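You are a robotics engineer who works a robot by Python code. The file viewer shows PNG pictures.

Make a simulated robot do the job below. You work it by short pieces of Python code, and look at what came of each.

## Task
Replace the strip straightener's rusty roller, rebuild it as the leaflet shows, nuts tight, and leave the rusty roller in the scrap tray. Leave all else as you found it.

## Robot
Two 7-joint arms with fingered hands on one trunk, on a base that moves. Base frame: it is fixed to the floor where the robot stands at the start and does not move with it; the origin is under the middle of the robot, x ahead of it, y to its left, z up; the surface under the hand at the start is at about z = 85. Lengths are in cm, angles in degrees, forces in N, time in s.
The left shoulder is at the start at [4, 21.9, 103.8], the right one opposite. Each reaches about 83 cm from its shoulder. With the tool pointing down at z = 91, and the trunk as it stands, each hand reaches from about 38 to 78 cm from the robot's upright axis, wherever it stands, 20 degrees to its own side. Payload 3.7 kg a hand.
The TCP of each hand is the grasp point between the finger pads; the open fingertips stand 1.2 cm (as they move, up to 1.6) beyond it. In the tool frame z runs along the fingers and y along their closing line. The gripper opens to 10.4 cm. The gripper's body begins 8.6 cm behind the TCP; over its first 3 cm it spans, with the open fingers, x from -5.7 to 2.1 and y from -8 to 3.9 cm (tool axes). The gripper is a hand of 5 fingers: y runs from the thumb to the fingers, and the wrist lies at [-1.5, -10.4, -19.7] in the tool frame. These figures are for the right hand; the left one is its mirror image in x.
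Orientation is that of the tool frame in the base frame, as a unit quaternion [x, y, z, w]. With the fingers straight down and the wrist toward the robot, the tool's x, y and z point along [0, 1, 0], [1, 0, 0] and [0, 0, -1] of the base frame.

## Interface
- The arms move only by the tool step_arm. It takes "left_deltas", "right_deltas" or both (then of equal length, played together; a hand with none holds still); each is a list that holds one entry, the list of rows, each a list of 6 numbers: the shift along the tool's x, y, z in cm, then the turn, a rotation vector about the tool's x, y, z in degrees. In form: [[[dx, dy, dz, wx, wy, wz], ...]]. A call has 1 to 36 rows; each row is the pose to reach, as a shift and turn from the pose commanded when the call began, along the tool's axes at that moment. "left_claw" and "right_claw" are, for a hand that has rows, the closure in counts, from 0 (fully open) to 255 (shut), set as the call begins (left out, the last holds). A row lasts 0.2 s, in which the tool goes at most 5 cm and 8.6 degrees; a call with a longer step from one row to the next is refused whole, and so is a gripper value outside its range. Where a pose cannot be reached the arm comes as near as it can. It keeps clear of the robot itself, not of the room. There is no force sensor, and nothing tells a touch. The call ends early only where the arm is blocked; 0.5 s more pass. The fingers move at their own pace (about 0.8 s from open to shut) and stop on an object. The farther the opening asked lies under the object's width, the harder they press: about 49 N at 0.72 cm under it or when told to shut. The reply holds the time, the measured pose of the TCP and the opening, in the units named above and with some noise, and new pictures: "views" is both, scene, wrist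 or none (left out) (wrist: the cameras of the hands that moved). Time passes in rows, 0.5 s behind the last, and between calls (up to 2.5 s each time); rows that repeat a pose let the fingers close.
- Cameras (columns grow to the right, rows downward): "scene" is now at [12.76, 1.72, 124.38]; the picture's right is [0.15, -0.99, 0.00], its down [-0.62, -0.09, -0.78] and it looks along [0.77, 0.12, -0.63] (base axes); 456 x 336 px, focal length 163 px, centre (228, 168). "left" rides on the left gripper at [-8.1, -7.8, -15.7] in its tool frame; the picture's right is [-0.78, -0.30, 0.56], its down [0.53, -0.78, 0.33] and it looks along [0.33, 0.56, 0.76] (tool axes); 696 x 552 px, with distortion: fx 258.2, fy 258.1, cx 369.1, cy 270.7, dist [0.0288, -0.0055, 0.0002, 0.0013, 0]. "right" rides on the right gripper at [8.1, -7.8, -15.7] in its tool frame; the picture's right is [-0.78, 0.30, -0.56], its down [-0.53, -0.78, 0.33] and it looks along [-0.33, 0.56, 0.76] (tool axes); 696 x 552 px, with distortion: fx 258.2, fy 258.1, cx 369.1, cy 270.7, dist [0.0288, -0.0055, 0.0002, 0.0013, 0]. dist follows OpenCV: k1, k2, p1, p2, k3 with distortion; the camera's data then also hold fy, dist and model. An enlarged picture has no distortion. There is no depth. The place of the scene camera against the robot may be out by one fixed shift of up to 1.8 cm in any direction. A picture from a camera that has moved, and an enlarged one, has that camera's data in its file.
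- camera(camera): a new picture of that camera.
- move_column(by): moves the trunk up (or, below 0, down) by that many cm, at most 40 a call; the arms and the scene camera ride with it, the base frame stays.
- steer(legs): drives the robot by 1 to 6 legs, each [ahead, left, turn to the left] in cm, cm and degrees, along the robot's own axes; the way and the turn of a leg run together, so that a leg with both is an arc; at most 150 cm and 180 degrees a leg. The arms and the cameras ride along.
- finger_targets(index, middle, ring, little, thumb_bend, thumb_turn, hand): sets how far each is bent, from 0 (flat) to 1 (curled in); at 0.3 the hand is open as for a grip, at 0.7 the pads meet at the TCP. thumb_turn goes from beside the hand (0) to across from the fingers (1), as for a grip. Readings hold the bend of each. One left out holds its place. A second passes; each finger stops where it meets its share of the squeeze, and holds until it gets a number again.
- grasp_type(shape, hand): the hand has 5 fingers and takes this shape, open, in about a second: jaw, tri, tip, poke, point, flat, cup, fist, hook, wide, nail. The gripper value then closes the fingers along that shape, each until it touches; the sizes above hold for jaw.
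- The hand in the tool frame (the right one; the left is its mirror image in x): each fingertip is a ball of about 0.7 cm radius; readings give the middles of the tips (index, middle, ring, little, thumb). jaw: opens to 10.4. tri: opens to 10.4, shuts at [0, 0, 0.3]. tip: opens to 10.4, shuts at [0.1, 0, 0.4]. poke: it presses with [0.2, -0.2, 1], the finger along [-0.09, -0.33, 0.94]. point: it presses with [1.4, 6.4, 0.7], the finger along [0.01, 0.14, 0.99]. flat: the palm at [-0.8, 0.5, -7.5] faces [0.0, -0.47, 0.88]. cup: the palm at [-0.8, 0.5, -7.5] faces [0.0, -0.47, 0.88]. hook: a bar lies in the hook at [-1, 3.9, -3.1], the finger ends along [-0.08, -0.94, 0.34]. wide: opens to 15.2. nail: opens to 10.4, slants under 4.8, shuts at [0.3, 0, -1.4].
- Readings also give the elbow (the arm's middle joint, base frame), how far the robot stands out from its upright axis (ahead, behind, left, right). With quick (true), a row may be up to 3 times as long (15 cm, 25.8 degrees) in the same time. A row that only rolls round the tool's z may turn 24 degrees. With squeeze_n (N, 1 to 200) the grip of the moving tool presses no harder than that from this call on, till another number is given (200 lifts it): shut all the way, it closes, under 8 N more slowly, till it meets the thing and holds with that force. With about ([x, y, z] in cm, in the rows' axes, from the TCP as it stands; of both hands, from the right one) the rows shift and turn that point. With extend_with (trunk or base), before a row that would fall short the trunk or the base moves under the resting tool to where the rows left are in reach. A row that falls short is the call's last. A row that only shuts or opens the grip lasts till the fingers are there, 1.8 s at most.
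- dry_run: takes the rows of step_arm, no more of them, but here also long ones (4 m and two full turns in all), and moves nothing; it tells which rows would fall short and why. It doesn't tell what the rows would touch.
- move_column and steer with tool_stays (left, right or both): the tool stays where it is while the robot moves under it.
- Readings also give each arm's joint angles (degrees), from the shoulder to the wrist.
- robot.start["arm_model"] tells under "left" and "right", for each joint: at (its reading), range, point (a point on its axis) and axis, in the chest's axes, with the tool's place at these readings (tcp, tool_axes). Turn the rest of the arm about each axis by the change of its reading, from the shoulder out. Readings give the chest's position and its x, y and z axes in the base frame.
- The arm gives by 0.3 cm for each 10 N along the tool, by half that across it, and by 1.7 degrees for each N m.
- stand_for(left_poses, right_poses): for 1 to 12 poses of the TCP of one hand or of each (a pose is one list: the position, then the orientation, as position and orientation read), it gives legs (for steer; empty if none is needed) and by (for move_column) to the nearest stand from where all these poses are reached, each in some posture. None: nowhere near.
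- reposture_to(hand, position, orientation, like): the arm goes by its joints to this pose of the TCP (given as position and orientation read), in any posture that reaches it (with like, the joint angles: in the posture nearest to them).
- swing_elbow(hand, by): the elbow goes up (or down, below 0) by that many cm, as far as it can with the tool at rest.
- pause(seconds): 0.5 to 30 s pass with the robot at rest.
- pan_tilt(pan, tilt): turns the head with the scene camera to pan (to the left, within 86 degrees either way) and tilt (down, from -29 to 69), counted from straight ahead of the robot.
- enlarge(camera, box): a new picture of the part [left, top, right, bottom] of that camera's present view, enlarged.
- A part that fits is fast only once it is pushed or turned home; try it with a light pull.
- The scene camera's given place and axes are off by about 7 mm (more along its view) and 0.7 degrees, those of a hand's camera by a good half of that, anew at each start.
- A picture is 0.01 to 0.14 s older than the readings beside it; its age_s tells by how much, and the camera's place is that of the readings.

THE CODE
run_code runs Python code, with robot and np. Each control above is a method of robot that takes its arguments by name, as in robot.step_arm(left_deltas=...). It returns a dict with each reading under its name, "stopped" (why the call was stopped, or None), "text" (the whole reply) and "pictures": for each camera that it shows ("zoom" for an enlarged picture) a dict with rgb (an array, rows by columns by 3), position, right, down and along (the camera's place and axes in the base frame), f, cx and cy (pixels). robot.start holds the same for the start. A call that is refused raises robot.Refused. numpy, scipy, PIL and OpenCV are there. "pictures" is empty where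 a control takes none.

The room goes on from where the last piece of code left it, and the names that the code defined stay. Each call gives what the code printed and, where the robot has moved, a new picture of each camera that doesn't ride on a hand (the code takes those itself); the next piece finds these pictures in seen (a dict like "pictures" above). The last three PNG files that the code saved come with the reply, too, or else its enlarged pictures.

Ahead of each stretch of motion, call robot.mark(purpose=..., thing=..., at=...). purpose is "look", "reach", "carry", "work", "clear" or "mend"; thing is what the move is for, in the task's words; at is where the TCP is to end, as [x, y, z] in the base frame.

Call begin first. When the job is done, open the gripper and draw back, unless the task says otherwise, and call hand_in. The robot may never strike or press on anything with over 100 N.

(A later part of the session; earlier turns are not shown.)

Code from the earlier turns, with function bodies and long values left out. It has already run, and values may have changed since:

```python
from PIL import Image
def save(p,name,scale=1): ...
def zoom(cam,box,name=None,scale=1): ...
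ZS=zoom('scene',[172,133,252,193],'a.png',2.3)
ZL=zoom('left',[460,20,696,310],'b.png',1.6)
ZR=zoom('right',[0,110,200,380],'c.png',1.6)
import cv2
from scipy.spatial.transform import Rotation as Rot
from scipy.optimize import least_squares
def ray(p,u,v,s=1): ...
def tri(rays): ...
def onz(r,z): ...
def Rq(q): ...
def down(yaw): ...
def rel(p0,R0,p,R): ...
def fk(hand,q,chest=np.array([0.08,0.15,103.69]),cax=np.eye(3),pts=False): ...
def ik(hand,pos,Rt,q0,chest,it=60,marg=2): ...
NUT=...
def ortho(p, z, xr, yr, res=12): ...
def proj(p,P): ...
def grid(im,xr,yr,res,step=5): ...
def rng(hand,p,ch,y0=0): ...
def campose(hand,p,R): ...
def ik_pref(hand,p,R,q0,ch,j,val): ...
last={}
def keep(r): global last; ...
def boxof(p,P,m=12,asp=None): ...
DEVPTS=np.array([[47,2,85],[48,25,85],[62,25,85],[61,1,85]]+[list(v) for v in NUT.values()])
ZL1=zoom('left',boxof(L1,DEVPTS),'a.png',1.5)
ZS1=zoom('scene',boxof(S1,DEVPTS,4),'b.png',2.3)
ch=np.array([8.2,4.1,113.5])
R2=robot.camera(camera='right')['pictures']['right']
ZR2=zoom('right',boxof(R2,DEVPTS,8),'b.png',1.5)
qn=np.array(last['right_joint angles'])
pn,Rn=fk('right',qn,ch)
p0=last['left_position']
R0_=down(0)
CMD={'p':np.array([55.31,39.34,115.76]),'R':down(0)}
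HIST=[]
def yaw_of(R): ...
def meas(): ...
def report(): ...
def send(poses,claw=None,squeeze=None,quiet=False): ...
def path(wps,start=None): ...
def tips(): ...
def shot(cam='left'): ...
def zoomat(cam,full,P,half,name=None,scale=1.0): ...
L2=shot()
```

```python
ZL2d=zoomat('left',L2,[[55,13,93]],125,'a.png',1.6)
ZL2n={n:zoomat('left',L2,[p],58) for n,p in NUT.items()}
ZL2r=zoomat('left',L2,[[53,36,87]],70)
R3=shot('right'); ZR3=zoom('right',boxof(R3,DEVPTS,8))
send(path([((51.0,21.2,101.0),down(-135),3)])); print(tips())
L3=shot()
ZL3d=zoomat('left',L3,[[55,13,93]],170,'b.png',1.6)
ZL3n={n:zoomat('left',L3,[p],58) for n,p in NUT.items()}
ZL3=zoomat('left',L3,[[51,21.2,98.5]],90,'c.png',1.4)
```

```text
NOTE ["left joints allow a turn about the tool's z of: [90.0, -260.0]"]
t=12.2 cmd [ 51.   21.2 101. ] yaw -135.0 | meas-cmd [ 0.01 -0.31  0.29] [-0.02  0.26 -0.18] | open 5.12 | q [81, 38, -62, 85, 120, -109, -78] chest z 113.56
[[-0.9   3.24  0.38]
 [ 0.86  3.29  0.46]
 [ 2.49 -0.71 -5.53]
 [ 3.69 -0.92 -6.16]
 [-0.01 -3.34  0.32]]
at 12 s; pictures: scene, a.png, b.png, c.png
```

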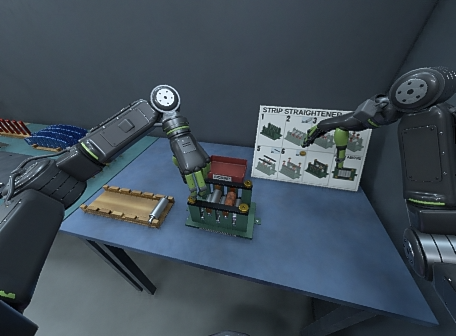

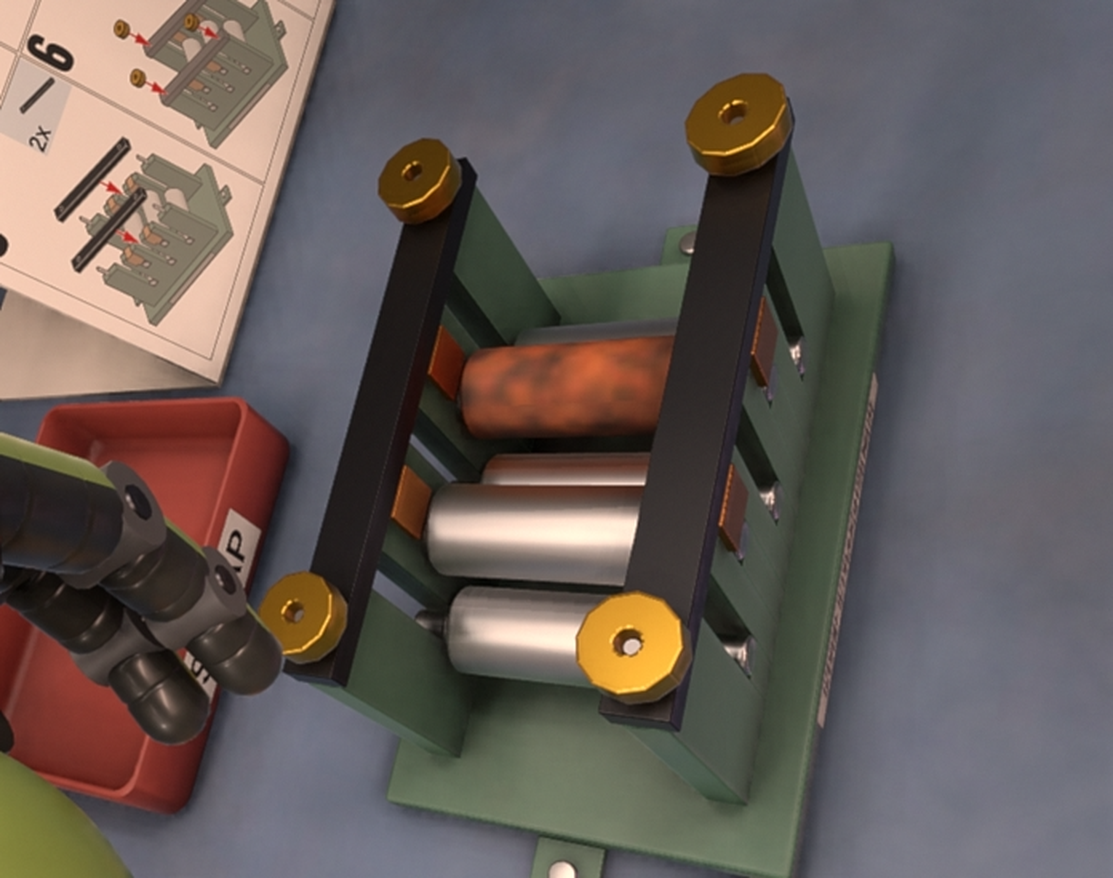

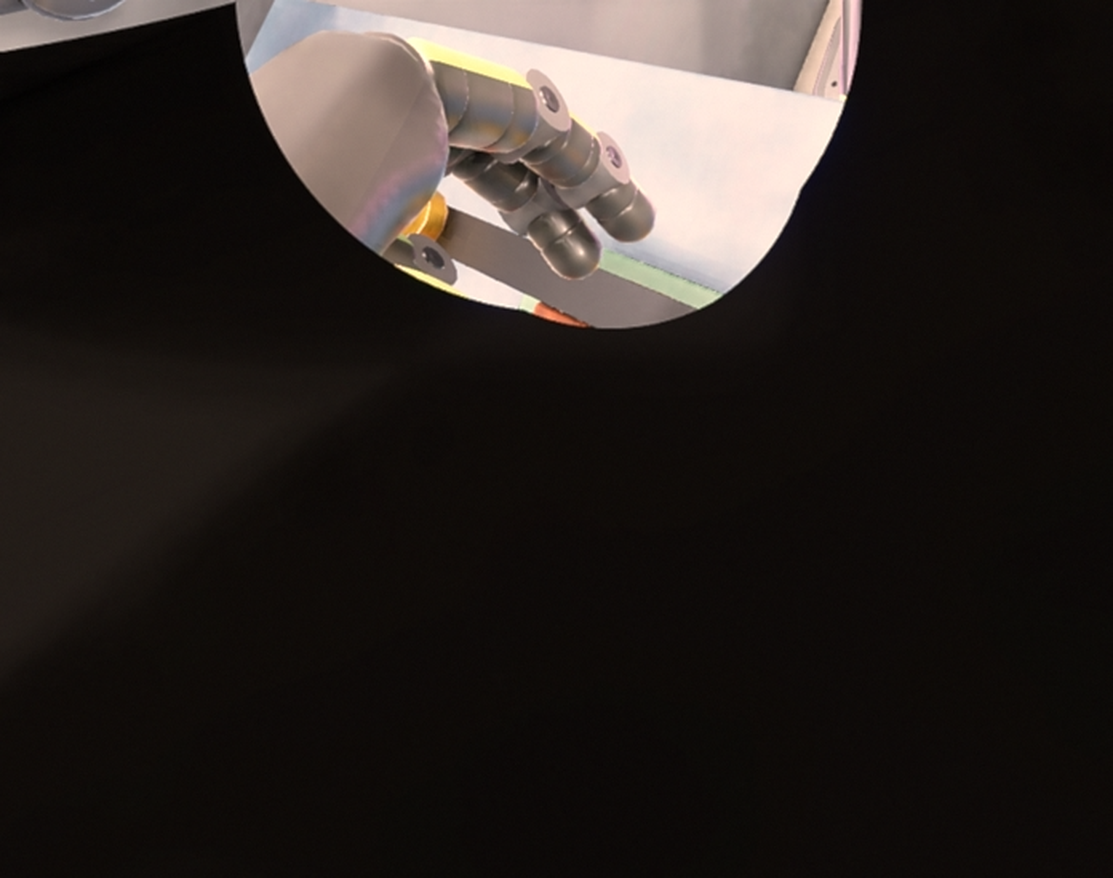

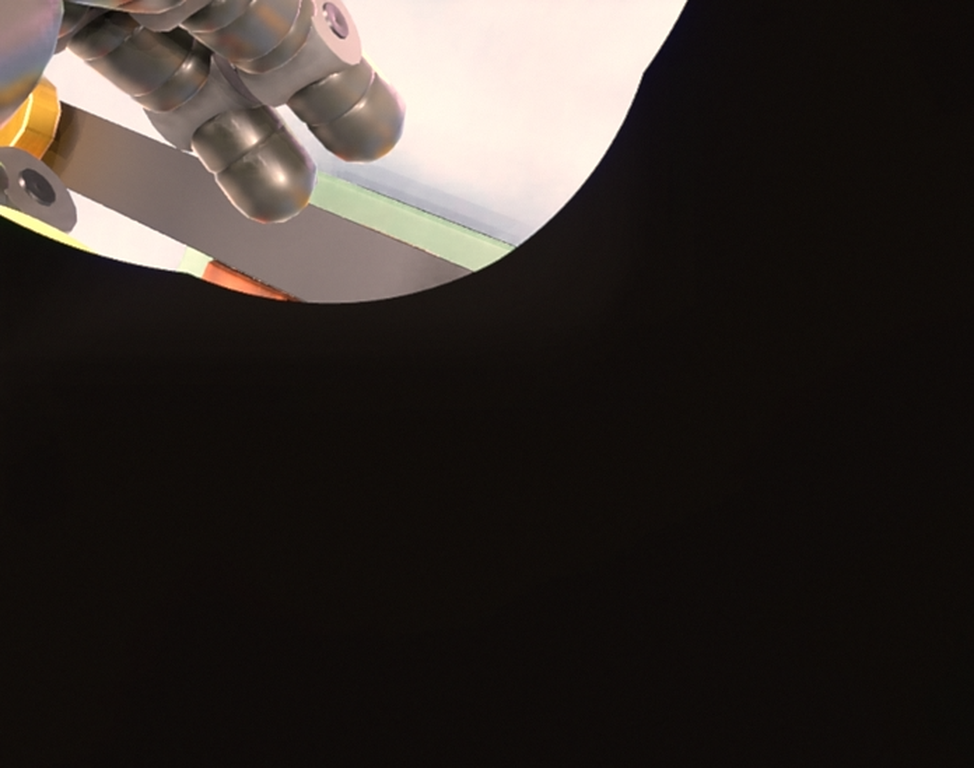

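```python
ch=np.array([8.25,4.2,113.6])
def camclear(q):
    p,R,P,_=fk('left',q,ch,pts=True); c=p+R@np.array([-8.1,-7.8,-15.7]); a,b=P[3],P[5]
    t=np.clip((c-a)@(b-a)/((b-a)@(b-a)),0,1); return np.linalg.norm(c-a-t*(b-a))
qn=np.array(last['left_joint angles']); print(camclear(qn), camclear(np.array(HIST[0][4]['left_joint angles'])))
for n,p in NUT.items():
    q=qn.copy(); s=''
    for y in range(-135,121,15):
        q,e=ik('left',p+[0,0,.6],down(y).as_matrix(),q,ch,100); s+=f' {y}:{camclear(q):.0f}'
    print(n,s)
S3=shot('scene'); ZS3=zoomat('scene',S3,[[51,21.2,99]],38,'a.png',2.2)
print(L3['position'],last['left_elbow'])
```

```text
1.5198058248357027 10.34494556141863
NL  -135:2 -120:4 -105:7 -90:9 -75:10 -60:11 -45:11 -30:11 -15:11 0:11 15:11 30:11 45:11 60:11 75:11 90:11 105:11 120:11
FL  -135:3 -120:2 -105:4 -90:7 -75:9 -60:11 -45:11 -30:11 -15:11 0:11 15:11 30:11 45:11 60:11 75:11 90:11 105:11 120:11
NR  -135:4 -120:7 -105:9 -90:10 -75:11 -60:11 -45:11 -30:11 -15:11 0:11 15:11 30:11 45:11 60:11 75:11 90:11 105:11 120:11
FR  -135:2 -120:4 -105:7 -90:9 -75:11 -60:11 -45:11 -30:11 -15:11 0:11 15:11 30:11 45:11 60:11 75:11 90:11 105:11 120:11
[ 50.75  32.24 117.08] [37.7, 44.47, 110.79]
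at 12 s; pictures: a.png
```

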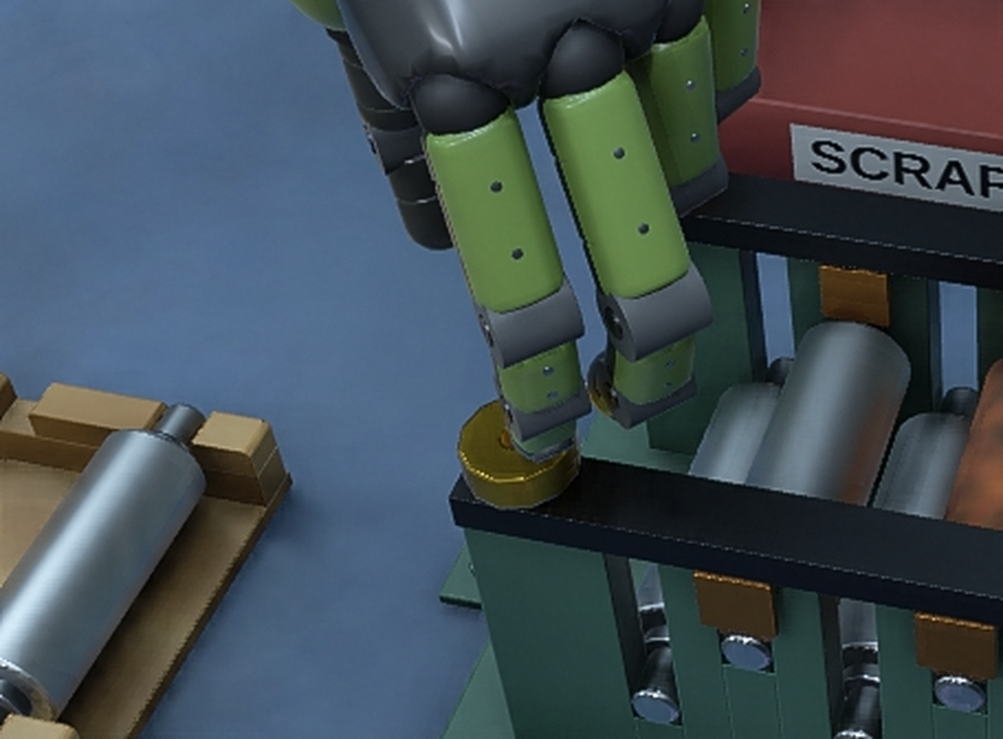

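```python
def corrected(p,c6,n6=np.zeros(6)):
    Rc=np.array([p['right'],p['down'],p['along']]).T; U,_,Vt=np.linalg.svd(Rc); Rc=U@Vt
    pos=np.array(p['position'])+Rc@c6[:3]; R=Rc@cv2.Rodrigues(np.radians(c6[3:6]))[0]
    Rn=cv2.Rodrigues(np.radians(n6[3:6]))[0]; piv=np.array(p['position'])+Rc@np.array([0,0,0.])
    q=dict(p); q['position']=pos+n6[:3]; R=Rn@R; q['right'],q['down'],q['along']=R.T
    return q
G=dict(x0=55.3,y0=13.3,psi=-4.,zb=96.,a=5.,b=7.6,h=1.0,R=1.3,bu=7.,bv=11.3,zbase=85.8,sv=12.4,zs=85.6,w=0.8,l=8.8,t=0.8)
def W(g,L):
    L=np.atleast_2d(np.array(L,float)); c,s=np.cos(np.radians(g['psi'])),np.sin(np.radians(g['psi']))
    return np.stack([g['x0']+c*L[:,0]-s*L[:,1],g['y0']+s*L[:,0]+c*L[:,1],g['zb']+L[:,2]],-1)
SG={'NL':(-1,1),'FL':(1,1),'NR':(-1,-1),'FR':(1,-1)}
def pt(g,n):
    if n in SG: return W(g,[SG[n][0]*g['a'],SG[n][1]*g['b'],g['h']])[0]
    if n[0]=='b': return W(g,[SG[n[1:]][0]*g['bu'],SG[n[1:]][1]*g['bv'],g['zbase']-g['zb']])[0]
    if n[0]=='s': return W(g,[0,(1 if n[1]=='L' else -1)*g['sv'],g['zs']-g['zb']])[0]
OBS=[('left',ZL,1.6,dict(FL=(356,427),FR=(867,91),NL=(515,632),bNL=(478,838),bFL=(320,597),sL=(363,724),bFR=(872,297))),
('left',ZL1,1.5,dict(FL=(511,346),NL=(743,608),bFL=(388,461),bNL=(600,755),sL=(451,609))),
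('left',ZL2d,1.6,dict(FL=(293,610),FR=(413,171),NR=(733,112),NL=(628,641),bFL=(389,797),bNR=(890,243),sL=(563,874))),
('scene',ZS,2.3,dict(FL=(311,59),FR=(874,118),NL=(150,260),NR=(797,341),bNL=(72,655),bFR=(988,442),sR=(1001,624))),
('scene',ZS1,2.3,dict(FL=(362,54),FR=(836,125),NL=(241,290),NR=(789,384),bNL=(166,562),bNR=(876,712),bFR=(917,337),bFL=(319,238),sR=(937,523))),
('right',ZR,1.6,dict(FR=(254,205),bFR=(516,450),bNR=(68,843),sR=(374,643))),
('right',ZR2,1.5,dict(FL=(293,110),FR=(443,475),bFR=(525,690),bNR=(60,782),sR=(340,762),sL=(151,260)))]
keys=['x0','y0','psi','zb','a','b','bu','bv','zbase','sv','zs']; cams=['left','right','scene']
def unpack(x):
    g=dict(G); g.update(zip(keys,x[:len(keys)])); o=len(keys)
    C={c:x[o+6*i:o+6*i+6] for i,c in enumerate(cams)}; N=x[o+18:].reshape(-1,6); return g,C,N
def resid(x):
    g,C,N=unpack(x); r=[]
    for (cam,z,s,ob),n6 in zip(OBS,N):
        q=corrected(z,C[cam],n6)
        for n,uv in ob.items(): r+=list((proj(q,pt(g,n))[0]-((np.array(uv)+.5)/s-.5))/1.2)
        r+=list(n6/np.array([.1]*3+[.12]*3))
    for c in cams: r+=list(C[c]/np.array([.25]*3+[.25]*3 if c!='scene' else [.8]*3+[.45]*3))
    return np.array(r)
x0=np.r_[[G[k] for k in keys],np.zeros(18+6*len(OBS))]
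s=least_squares(resid,x0,loss='soft_l1'); g,C,N=unpack(s.x); cov=np.linalg.inv(s.jac.T@s.jac)
print({k:round(float(g[k]),2) for k in keys}); print('sd',np.sqrt(np.diag(cov))[:len(keys)+6]); print(C); print(N); print(np.abs(s.fun).max(),np.sqrt((s.fun**2).mean()))
for n in SG: print(n,pt(g,n))
G=g; CAL=dict(C)
```

```text
{'x0': 54.67, 'y0': 13.35, 'psi': -4.11, 'zb': 96.37, 'a': 4.89, 'b': 7.46, 'bu': 6.84, 'bv': 10.88, 'zbase': 86.06, 'sv': 12.15, 'zs': 85.58}
sd [0.145 0.137 0.212 0.311 0.034 0.046 0.047 0.069 0.36  0.077 0.368 0.203 0.157 0.238 0.194 0.155 0.173]
{'left': array([ 0.257,  0.019, -0.364, -0.199, -0.015, -0.082]), 'right': array([ 0.097, -0.213,  0.168, -0.142,  0.043,  0.529]), 'scene': array([-0.377,  0.386,  0.561,  0.179, -0.131,  0.267])}
[[-0.075 -0.047  0.051 -0.011 -0.001  0.033]
 [ 0.048  0.013  0.001 -0.016 -0.002  0.009]
 [-0.009  0.009 -0.042  0.038 -0.012 -0.006]
 [-0.017 -0.004  0.013  0.007 -0.01   0.017]
 [ 0.018  0.009 -0.022  0.013  0.001 -0.02 ]
 [-0.001 -0.012 -0.071 -0.004  0.036 -0.031]
 [ 0.026  0.027  0.072  0.036 -0.019 -0.029]]
9.26875286148506 1.001690492722515
NL [50.335 21.145 97.373]
FL [60.084 20.444 97.373]
NR [49.264  6.256 97.373]
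FR [59.014  5.554 97.373]
at 12 s; pictures: none, as the robot has not moved
```

```python
CMD['p']=CMD['p']+np.array([0,-0.12,0.25])
robot.mark(purpose='reach',thing='near left nut',at=[50.3,21.1,97.6])
send(path([((50.33,21.14,100.2),down(-80),3,14)]))
L4=shot()
ZL4d=zoomat('left',L4,[[55,15,94]],170,'a.png',1.6)
ZL4=zoomat('left',L4,[[50.3,21.1,98.8]],75,'b.png',1.6)
```

```text
Traceback (most recent call last):
  File "code25", line 4, in <module>
    send(path([((50.33,21.14,100.2),down(-80),3,14)]))
    ~~~~^^^^^^^^^^^^^^^^^^^^^^^^^^^^^^^^^^^^^^^^^^^^^^
  File "code21", line 19, in send
    r=keep(robot.step_arm(**kw))
           ~~~~~~~~~~~~~~^^^^^^
Refused: row 1 steps farther than a row can; nothing moved
at 12 s; pictures: scene
```

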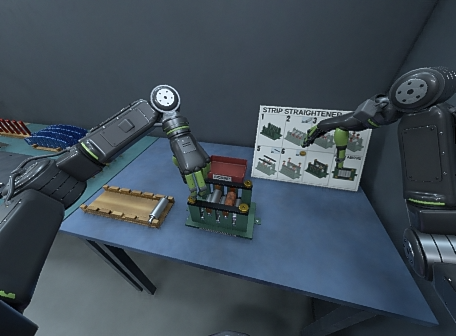

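```python
send(path([((50.33,21.14,100.2),down(-80),3,8)]))
L4=shot()
ZL4d=zoomat('left',L4,[[55,15,94]],170,'a.png',1.6)
ZL4=zoomat('left',L4,[[50.3,21.1,98.8]],75,'b.png',1.6)
```

```text
NOTE ["left joints allow a turn about the tool's z of: [150.0, -210.0]"]
t=13.9 cmd [ 50.33  21.14 100.2 ] yaw -80.0 | meas-cmd [-0.15 -0.03 -0.09] [-0.26  0.32 -0.02] | open 5.12 | q [77, 57, -61, 109, 107, -77, -28] chest z 113.51
at 14 s; pictures: scene, a.png, b.png
```

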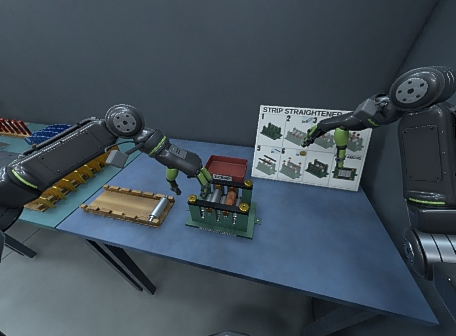

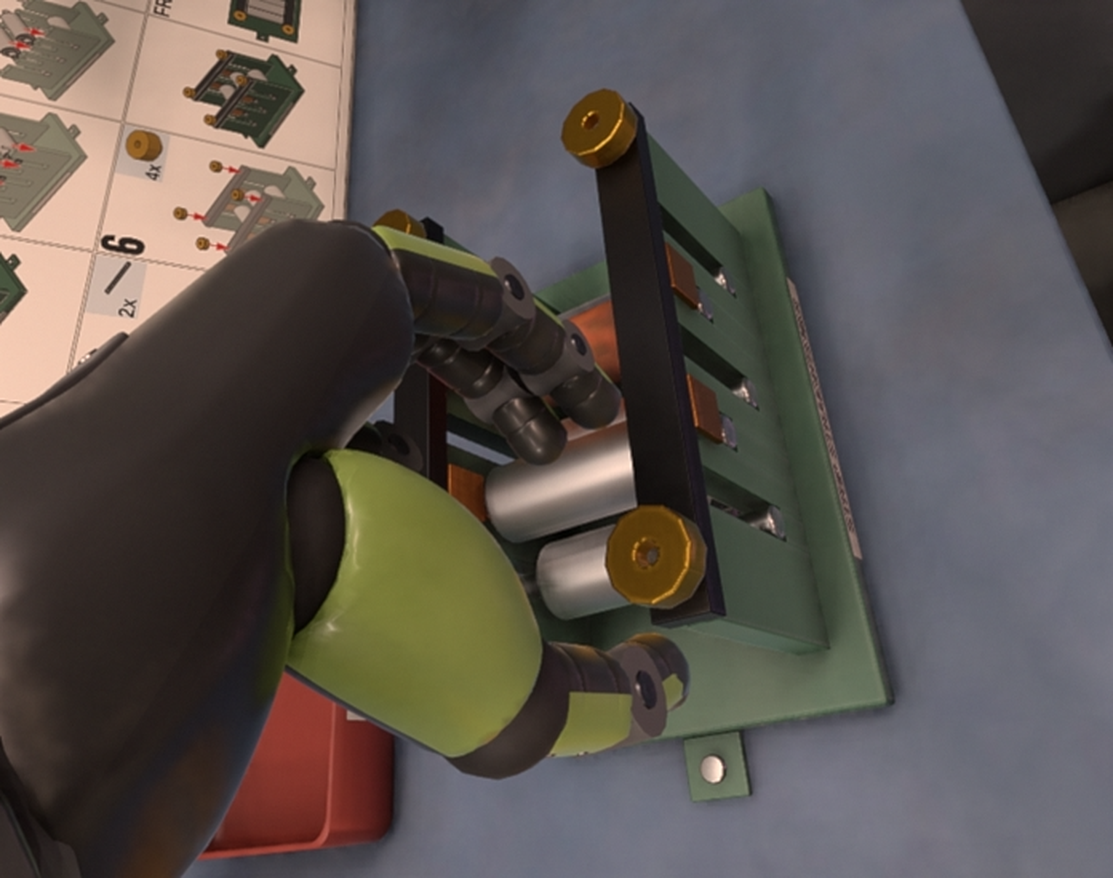

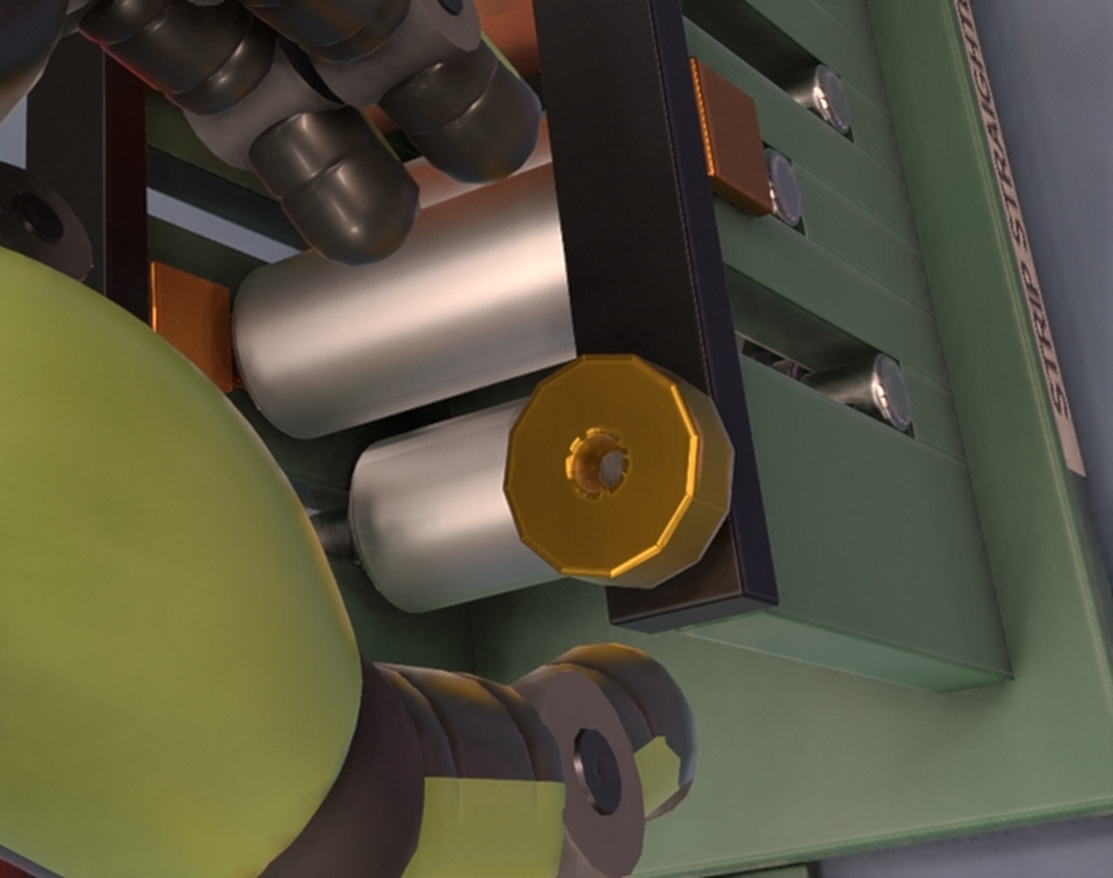

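```python
def plane_view(p,origin,e1,e2,r1,r2,res=50,step=1,lab=True):
    a=np.arange(r1[0],r1[1],1/res); b=np.arange(r2[1],r2[0],-1/res)
    A,B=np.meshgrid(a,b); P=np.array(origin)+A[...,None]*np.array(e1)+B[...,None]*np.array(e2)
    uv=proj(p,P.reshape(-1,3)).reshape(A.shape+(2,)).astype(np.float32)
    im=cv2.remap(np.asarray(p['rgb']).astype(np.uint8),uv[...,0],uv[...,1],cv2.INTER_CUBIC)
    im=(255*(im/255.)**0.7).astype(np.uint8)
    if lab:
        ov=im.copy()
        for x in np.arange(np.ceil(r1[0]/step)*step,r1[1],step):
            c=int(round((x-r1[0])*res)); cv2.line(ov,(c,0),(c,im.shape[0]),(255,255,0),1); cv2.putText(im,f'{x:g}',(c+2,12),0,0.45,(255,255,255),1);cv2.putText(ov,f'{x:g}',(c+2,12),0,0.45,(255,255,255),1)
        for y in np.arange(np.ceil(r2[0]/step)*step,r2[1],step):
            r=int(round((r2[1]-y)*res)); cv2.line(ov,(0,r),(im.shape[1],r),(255,255,0),1); cv2.putText(im,f'{y:g}',(2,r-2),0,0.45,(255,255,255),1);cv2.putText(ov,f'{y:g}',(2,r-2),0,0.45,(255,255,255),1)
        im=cv2.addWeighted(im,0.7,ov,0.3,0)
    return im
def axes(g):
    c,s=np.cos(np.radians(g['psi'])),np.sin(np.radians(g['psi'])); return np.array([c,s,0]),np.array([-s,c,0]),np.array([0,0,1.])
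U,V,Z=axes(G)
Image.fromarray(plane_view(corrected(ZS,CAL['scene'],N[3]),W(G,[-G['a']-0.6,0,0])[0],-V,Z,(-10,10),(-11.5,2),55)).save('a.png')
Image.fromarray(plane_view(corrected(ZL2d,CAL['left'],N[2]),W(G,[0,0,0])[0],-V,U,(-10,10),(-7,7),55)).save('b.png')
```

```text
at 14 s; pictures: a.png, b.png
```

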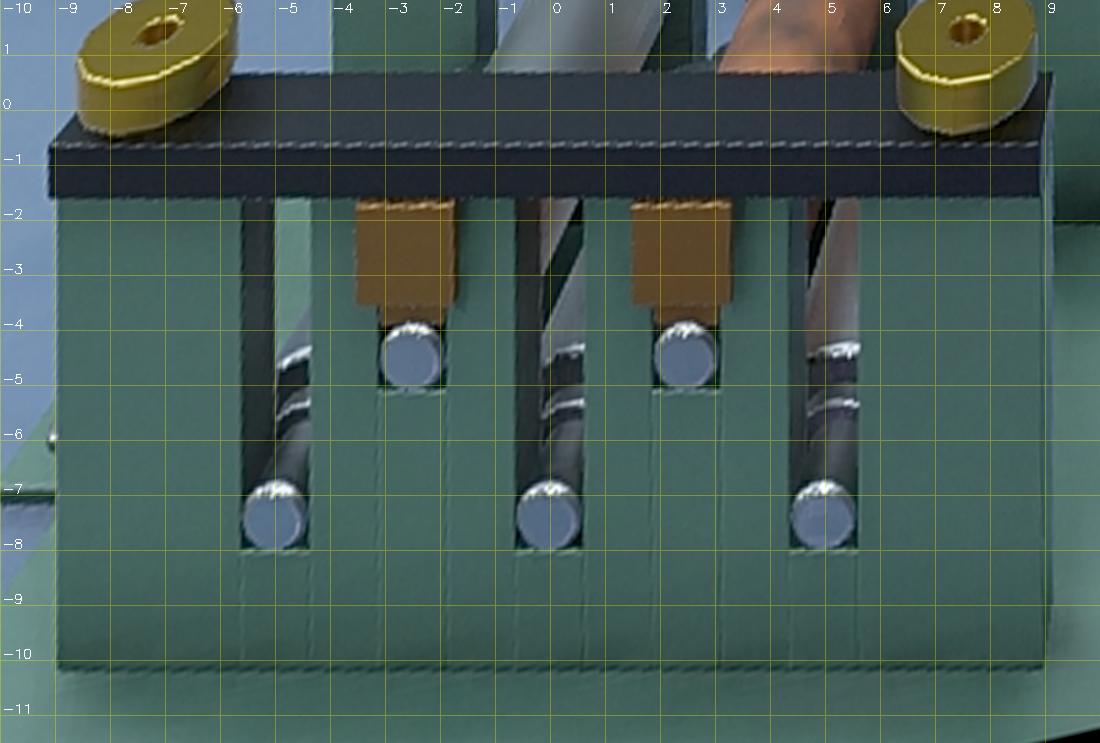

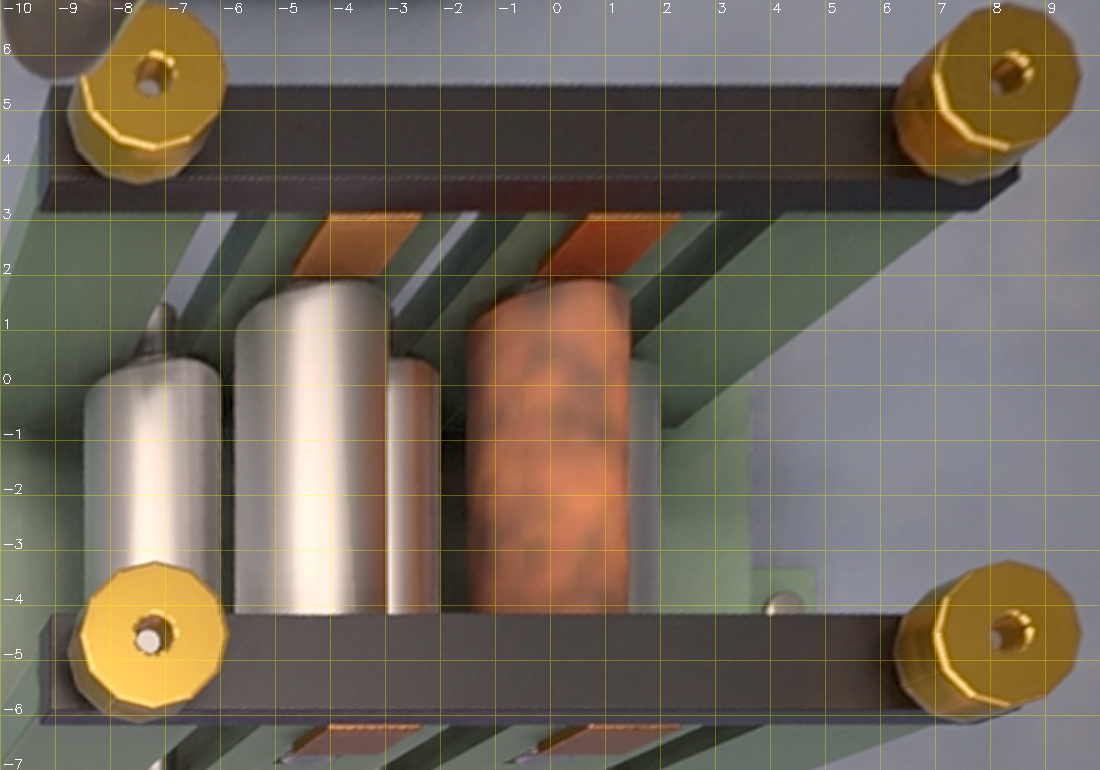

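```python
from scipy.ndimage import map_coordinates, gaussian_filter
G.update(zb=G['zb']-0.3,h=1.3,R=1.27,w=0.87,l=8.95,t=0.9,pt=0.6,pl=8.95,sw=0.6,pitch=2.5,zl=-7.7,zu=-4.8,fw=0.9,ft=0.95,zf=-3.0,rr=1.55,rl=3.7,jr=0.55,bt=0.8,phNL=0.,phFL=0.,phNR=0.,phFR=0.)
def boxedges(lo,hi):
    E=[]
    for ax in range(3):
        o=[i for i in range(3) if i!=ax]
        for s1 in (0,1):
            for s2 in (0,1):
                a=np.array(lo,float); a[o[0]]=(lo,hi)[s1][o[0]]; a[o[1]]=(lo,hi)[s2][o[1]]; b=a.copy(); b[ax]=hi[ax]; E.append((a,b))
    return E
def polyedges(c,R,z0,z1,ph,n=12):
    a=np.radians(ph+np.arange(n+1)*360/n); P=np.stack([c[0]+R*np.cos(a),c[1]+R*np.sin(a)],-1); E=[]
    for i in range(n):
        E+=[(np.r_[P[i],z1],np.r_[P[i+1],z1]),(np.r_[P[i],z0],np.r_[P[i+1],z0])]
    return E
FULL=dict(nuts=('NL','FL','NR','FR'),bars=(-1,1),blocks=((-1,1),(-1,-1),(1,1),(1,-1)),upper=(1,-1))
def model(g,stt=FULL):
    E=[];B=[];Cy=[]; zb=g['zbase']-g['zb']; a=g['a']; t=g['t']
    lo,hi=[-g['bu'],-g['bv'],zb-g['bt']],[g['bu'],g['bv'],zb]; B.append((lo,hi)); E+=[e for e in boxedges(lo,hi) if e[0][2]==zb and e[1][2]==zb]
    for su in (-1,1):
        u0,u1=su*a-g['pt'],su*a+g['pt']; cuts=[-g['pl']]+[k*g['pitch']+s*g['sw'] for k in range(-2,3) for s in (-1,1)]+[g['pl']]
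        for i in range(11):
            top=-t if i%2==0 else (g['zl'] if i in (1,5,9) else g['zu']); B.append(([u0,cuts[i],zb],[u1,cuts[i+1],top]))
            for u in (u0,u1):
                if i%2: 
                    for v in (cuts[i],cuts[i+1]): E.append((np.array([u,v,top]),np.array([u,v,-t])))
                    E.append((np.array([u,cuts[i],top]),np.array([u,cuts[i+1],top])))
                elif su not in stt['bars']: E.append((np.array([u,cuts[i],top]),np.array([u,cuts[i+1],top])))
            if i%2==0 and su not in stt['bars']:
                for v in (cuts[i],cuts[i+1]): E.append((np.array([u0,v,top]),np.array([u1,v,top])))
        for u in (u0,u1):
            for v in (-g['pl'],g['pl']): E.append((np.array([u,v,zb]),np.array([u,v,-t])))
            E.append((np.array([u,-g['pl'],zb]),np.array([u,g['pl'],zb])))
        if su in stt['bars']:
            du=g.get(f'bdu{su}',0); dv=g.get(f'bdv{su}',0)
            lo,hi=[su*a-g['w']+du,-g['l']+dv,-t],[su*a+g['w']+du,g['l']+dv,0]; B.append((lo,hi)); E+=boxedges(lo,hi)
    for su,sv in stt['blocks']:
        v=sv*g['pitch']
        for s in (-1,1):
            us=sorted([su*a+s*g['pt'],su*a+s*g['ft']]); lo,hi=[us[0],v-g['fw'],g['zf']],[us[1],v+g['fw'],-t-0.02]; B.append((lo,hi))
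            uo=su*a+s*g['ft']; E+=[e for e in boxedges(lo,hi) if abs(e[0][0]-uo)<1e-9 and abs(e[1][0]-uo)<1e-9 and e[0][2]<-t-0.1]
        B.append(([su*a-g['pt'],v-g['sw'],g['zu']],[su*a+g['pt'],v+g['sw'],-t-0.02]))
    for n in stt['nuts']:
        c=np.array([SG[n][0]*a+g.get('du'+n,0),SG[n][1]*g['b']+g.get('dv'+n,0)]); E+=polyedges(c,g['R'],0,g['h'],g['ph'+n]); Cy.append((2,c,g['R']*0.97,0,g['h']))
    for k in range(-2,3):
        if k%2 and k not in stt['upper']: continue
        zc=(g['zu'] if k%2 else g['zl'])+g['jr']; Cy.append((0,np.array([k*g['pitch'],zc]),g['rr']+.05,-g['rl'],g['rl'])); Cy.append((0,np.array([k*g['pitch'],zc]),g['jr']+.1,-a-.7,a+.7))
    return np.array(E),B,Cy
def toL(g,P):
    U,V,Z=axes(g); return (np.atleast_2d(P)-np.array([g['x0'],g['y0'],g['zb']]))@np.array([U,V,Z]).T
def visible(Pl,camL,B,Cy,eps=0.03):
    D=camL-Pl; D/=np.linalg.norm(D,axis=1,keepdims=True); vis=np.ones(len(Pl),bool)
    with np.errstate(divide='ignore',invalid='ignore'):
        for lo,hi in B:
            t0=(np.array(lo)+0.004-Pl)/D; t1=(np.array(hi)-0.004-Pl)/D; tn=np.minimum(t0,t1).max(1); tf=np.maximum(t0,t1).min(1); vis&=~((tf>np.maximum(tn,0)+eps))
        for ax,c,R,z0,z1 in Cy:
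            o=[i for i in range(3) if i!=ax]; p=Pl[:,o]-c; d=D[:,o]; A=(d*d).sum(1); b=(p*d).sum(1); cc=(p*p).sum(1)-R*R; disc=b*b-A*cc
            sq=np.sqrt(np.maximum(disc,0)); ta=(z0+.004-Pl[:,ax])/D[:,ax]; tb=(z1-.004-Pl[:,ax])/D[:,ax]
            tn=np.maximum((-b-sq)/A,np.minimum(ta,tb)); tf=np.minimum((-b+sq)/A,np.maximum(ta,tb)); vis&=~((disc>0)&(tf>np.maximum(tn,0)+eps))
    return vis
def handmask(view,Pw,extra=0.25):
    # True where the left hand hides the point; capsules in the tool frame
    if 'tips' not in view or view.get('nomask'): return np.zeros(len(Pw),bool)
    p,R=view['cmd']; T=view['tips']; caps=[]
    for i,kx in enumerate((-0.9,0.9,2.6,4.2)):
        kn=np.array([kx,1.5,-8.0]); mid=np.array([kx,T[i][1]*0.75+1.8,-3.8]) if T[i][2]>-2.5 else np.array([kx,2.5,-4.0]); caps+=[(T[i],mid,1.05),(mid,kn,1.2)]
    mid=np.array([-0.3,T[4][1]*0.6-2.6,-3.5]); caps+=[(T[4],mid,1.1),(mid,np.array([-0.3,-4.2,-8]),1.7),(np.array([1,0.5,-8.2]),np.array([1.5,-6,-14]),3.4),(np.array([1.5,-7,-15]),np.array([1.5,-13,-24]),4.2)]
    caps+=view.get('caps',[])
    o=np.array(view['position']); D=Pw-o; L=np.linalg.norm(D,axis=1); D=D/L[:,None]; m=np.zeros(len(Pw),bool)
    for a,b,r in caps:
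        for s in np.linspace(0,1,8):
            c=p+R.apply(a+(b-a)*s)-o; t=D@c; m|=(t>0)&(t<L+r)&(np.linalg.norm(c-t[:,None]*D,axis=1)<r+extra)
    return m
def findedges(view,q,Pw,Tw,rad,thr=3.0):
    if '_g' not in view:
        im=np.asarray(view['rgb']).astype(float); view['_g']=gaussian_filter(np.sqrt(im+4)*16,(0.9,0.9,0))
    im=view['_g']; H,Wd=im.shape[:2]
    uv=proj(q,Pw); tt=proj(q,Pw+0.02*Tw)-uv; tt/=np.linalg.norm(tt,axis=1,keepdims=True)+1e-12; nn=np.stack([-tt[:,1],tt[:,0]],-1)
    s=np.arange(-rad-1,rad+1.01,0.5); prof=0
    for k in (-2,-1,0,1,2):
        XY=uv[:,None]+nn[:,None]*s[None,:,None]+tt[:,None]*k
        prof=prof+np.stack([map_coordinates(im[...,c],[XY[...,1],XY[...,0]],order=1,mode='nearest') for c in range(3)],-1)/5
    gr=np.linalg.norm(prof[:,2:]-prof[:,:-2],axis=-1); ss=s[1:-1]; i=np.argmax(gr*np.exp(-0.5*(ss/rad)**2),1); ok=(i>0)&(i<len(ss)-1); i=np.clip(i,1,len(ss)-2); ar=np.arange(len(i))
    y0,y1,y2=gr[ar,i-1],gr[ar,i],gr[ar,i+1]; off=ss[i]+0.5*np.clip(0.5*(y0-y2)/np.minimum(y0-2*y1+y2,-1e-6),-1,1)
    ok&=(y1>thr)&(uv[:,0]>4)&(uv[:,0]<Wd-5)&(uv[:,1]>4)&(uv[:,1]<H-5)
    return uv+nn*off[:,None],nn,ok
def samples(g,view,q,stt,ds=0.35):
    E,B,Cy=model(g,stt); Ln=np.linalg.norm(E[:,1]-E[:,0],axis=1); ids=[];ts=[]
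    for i,l in enumerate(Ln):
        n=max(1,int(l/(ds if l<4 else 1.6*ds))); n=2 if (n==1 and l>0.5) else n; ids+=[i]*n; ts+=list((np.arange(n)+.5)/n)
    ids=np.array(ids);ts=np.array(ts); Pl=E[ids,0]+(E[ids,1]-E[ids,0])*ts[:,None]
    vis=visible(Pl,toL(g,q['position'])[0],B,Cy); Pw=W(g,Pl); vis&=~handmask(view,Pw)
    Tw=W(g,E[ids,1])-W(g,E[ids,0]); Tw/=np.linalg.norm(Tw,axis=1,keepdims=True)
    return ids[vis],ts[vis],Pw[vis],Tw[vis]
def draw(view,q,P,name=None,scale=1.6,col=(0,255,255),im=None,rad=1):
    if im is None:
        im=np.asarray(view['rgb']).astype(np.uint8); im=(255*(im/255.)**0.75).astype(np.uint8); im=cv2.resize(im,None,fx=scale,fy=scale,interpolation=cv2.INTER_CUBIC)
    for u,v in (proj(q,P)+.5)*scale-.5:
        if abs(u)<5000 and abs(v)<5000: cv2.circle(im,(int(round(u*16)),int(round(v*16))),int(rad*16),col,-1,cv2.LINE_AA,4)
    if name: Image.fromarray(im).save(name)
    return im
for z in (ZL,ZL1): z['nomask']=True
q=corrected(ZL2d,CAL['left'],N[2]); draw(ZL2d,q,samples(G,ZL2d,q,FULL)[2],'a.png')
q=corrected(ZS1,CAL['scene'],N[4]); draw(ZS1,q,samples(G,ZS1,q,FULL)[2],'b.png',2.3)
q=corrected(ZL4d,CAL['left']); im=draw(ZL4d,q,samples(G,ZL4d,q,FULL)[2]); p,R=meas(); draw(ZL4d,q,p+R.apply(tips()),'c.png',im=im,col=(255,0,0),rad=3);
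```

```text
at 14 s; pictures: a.png, b.png, c.png
```

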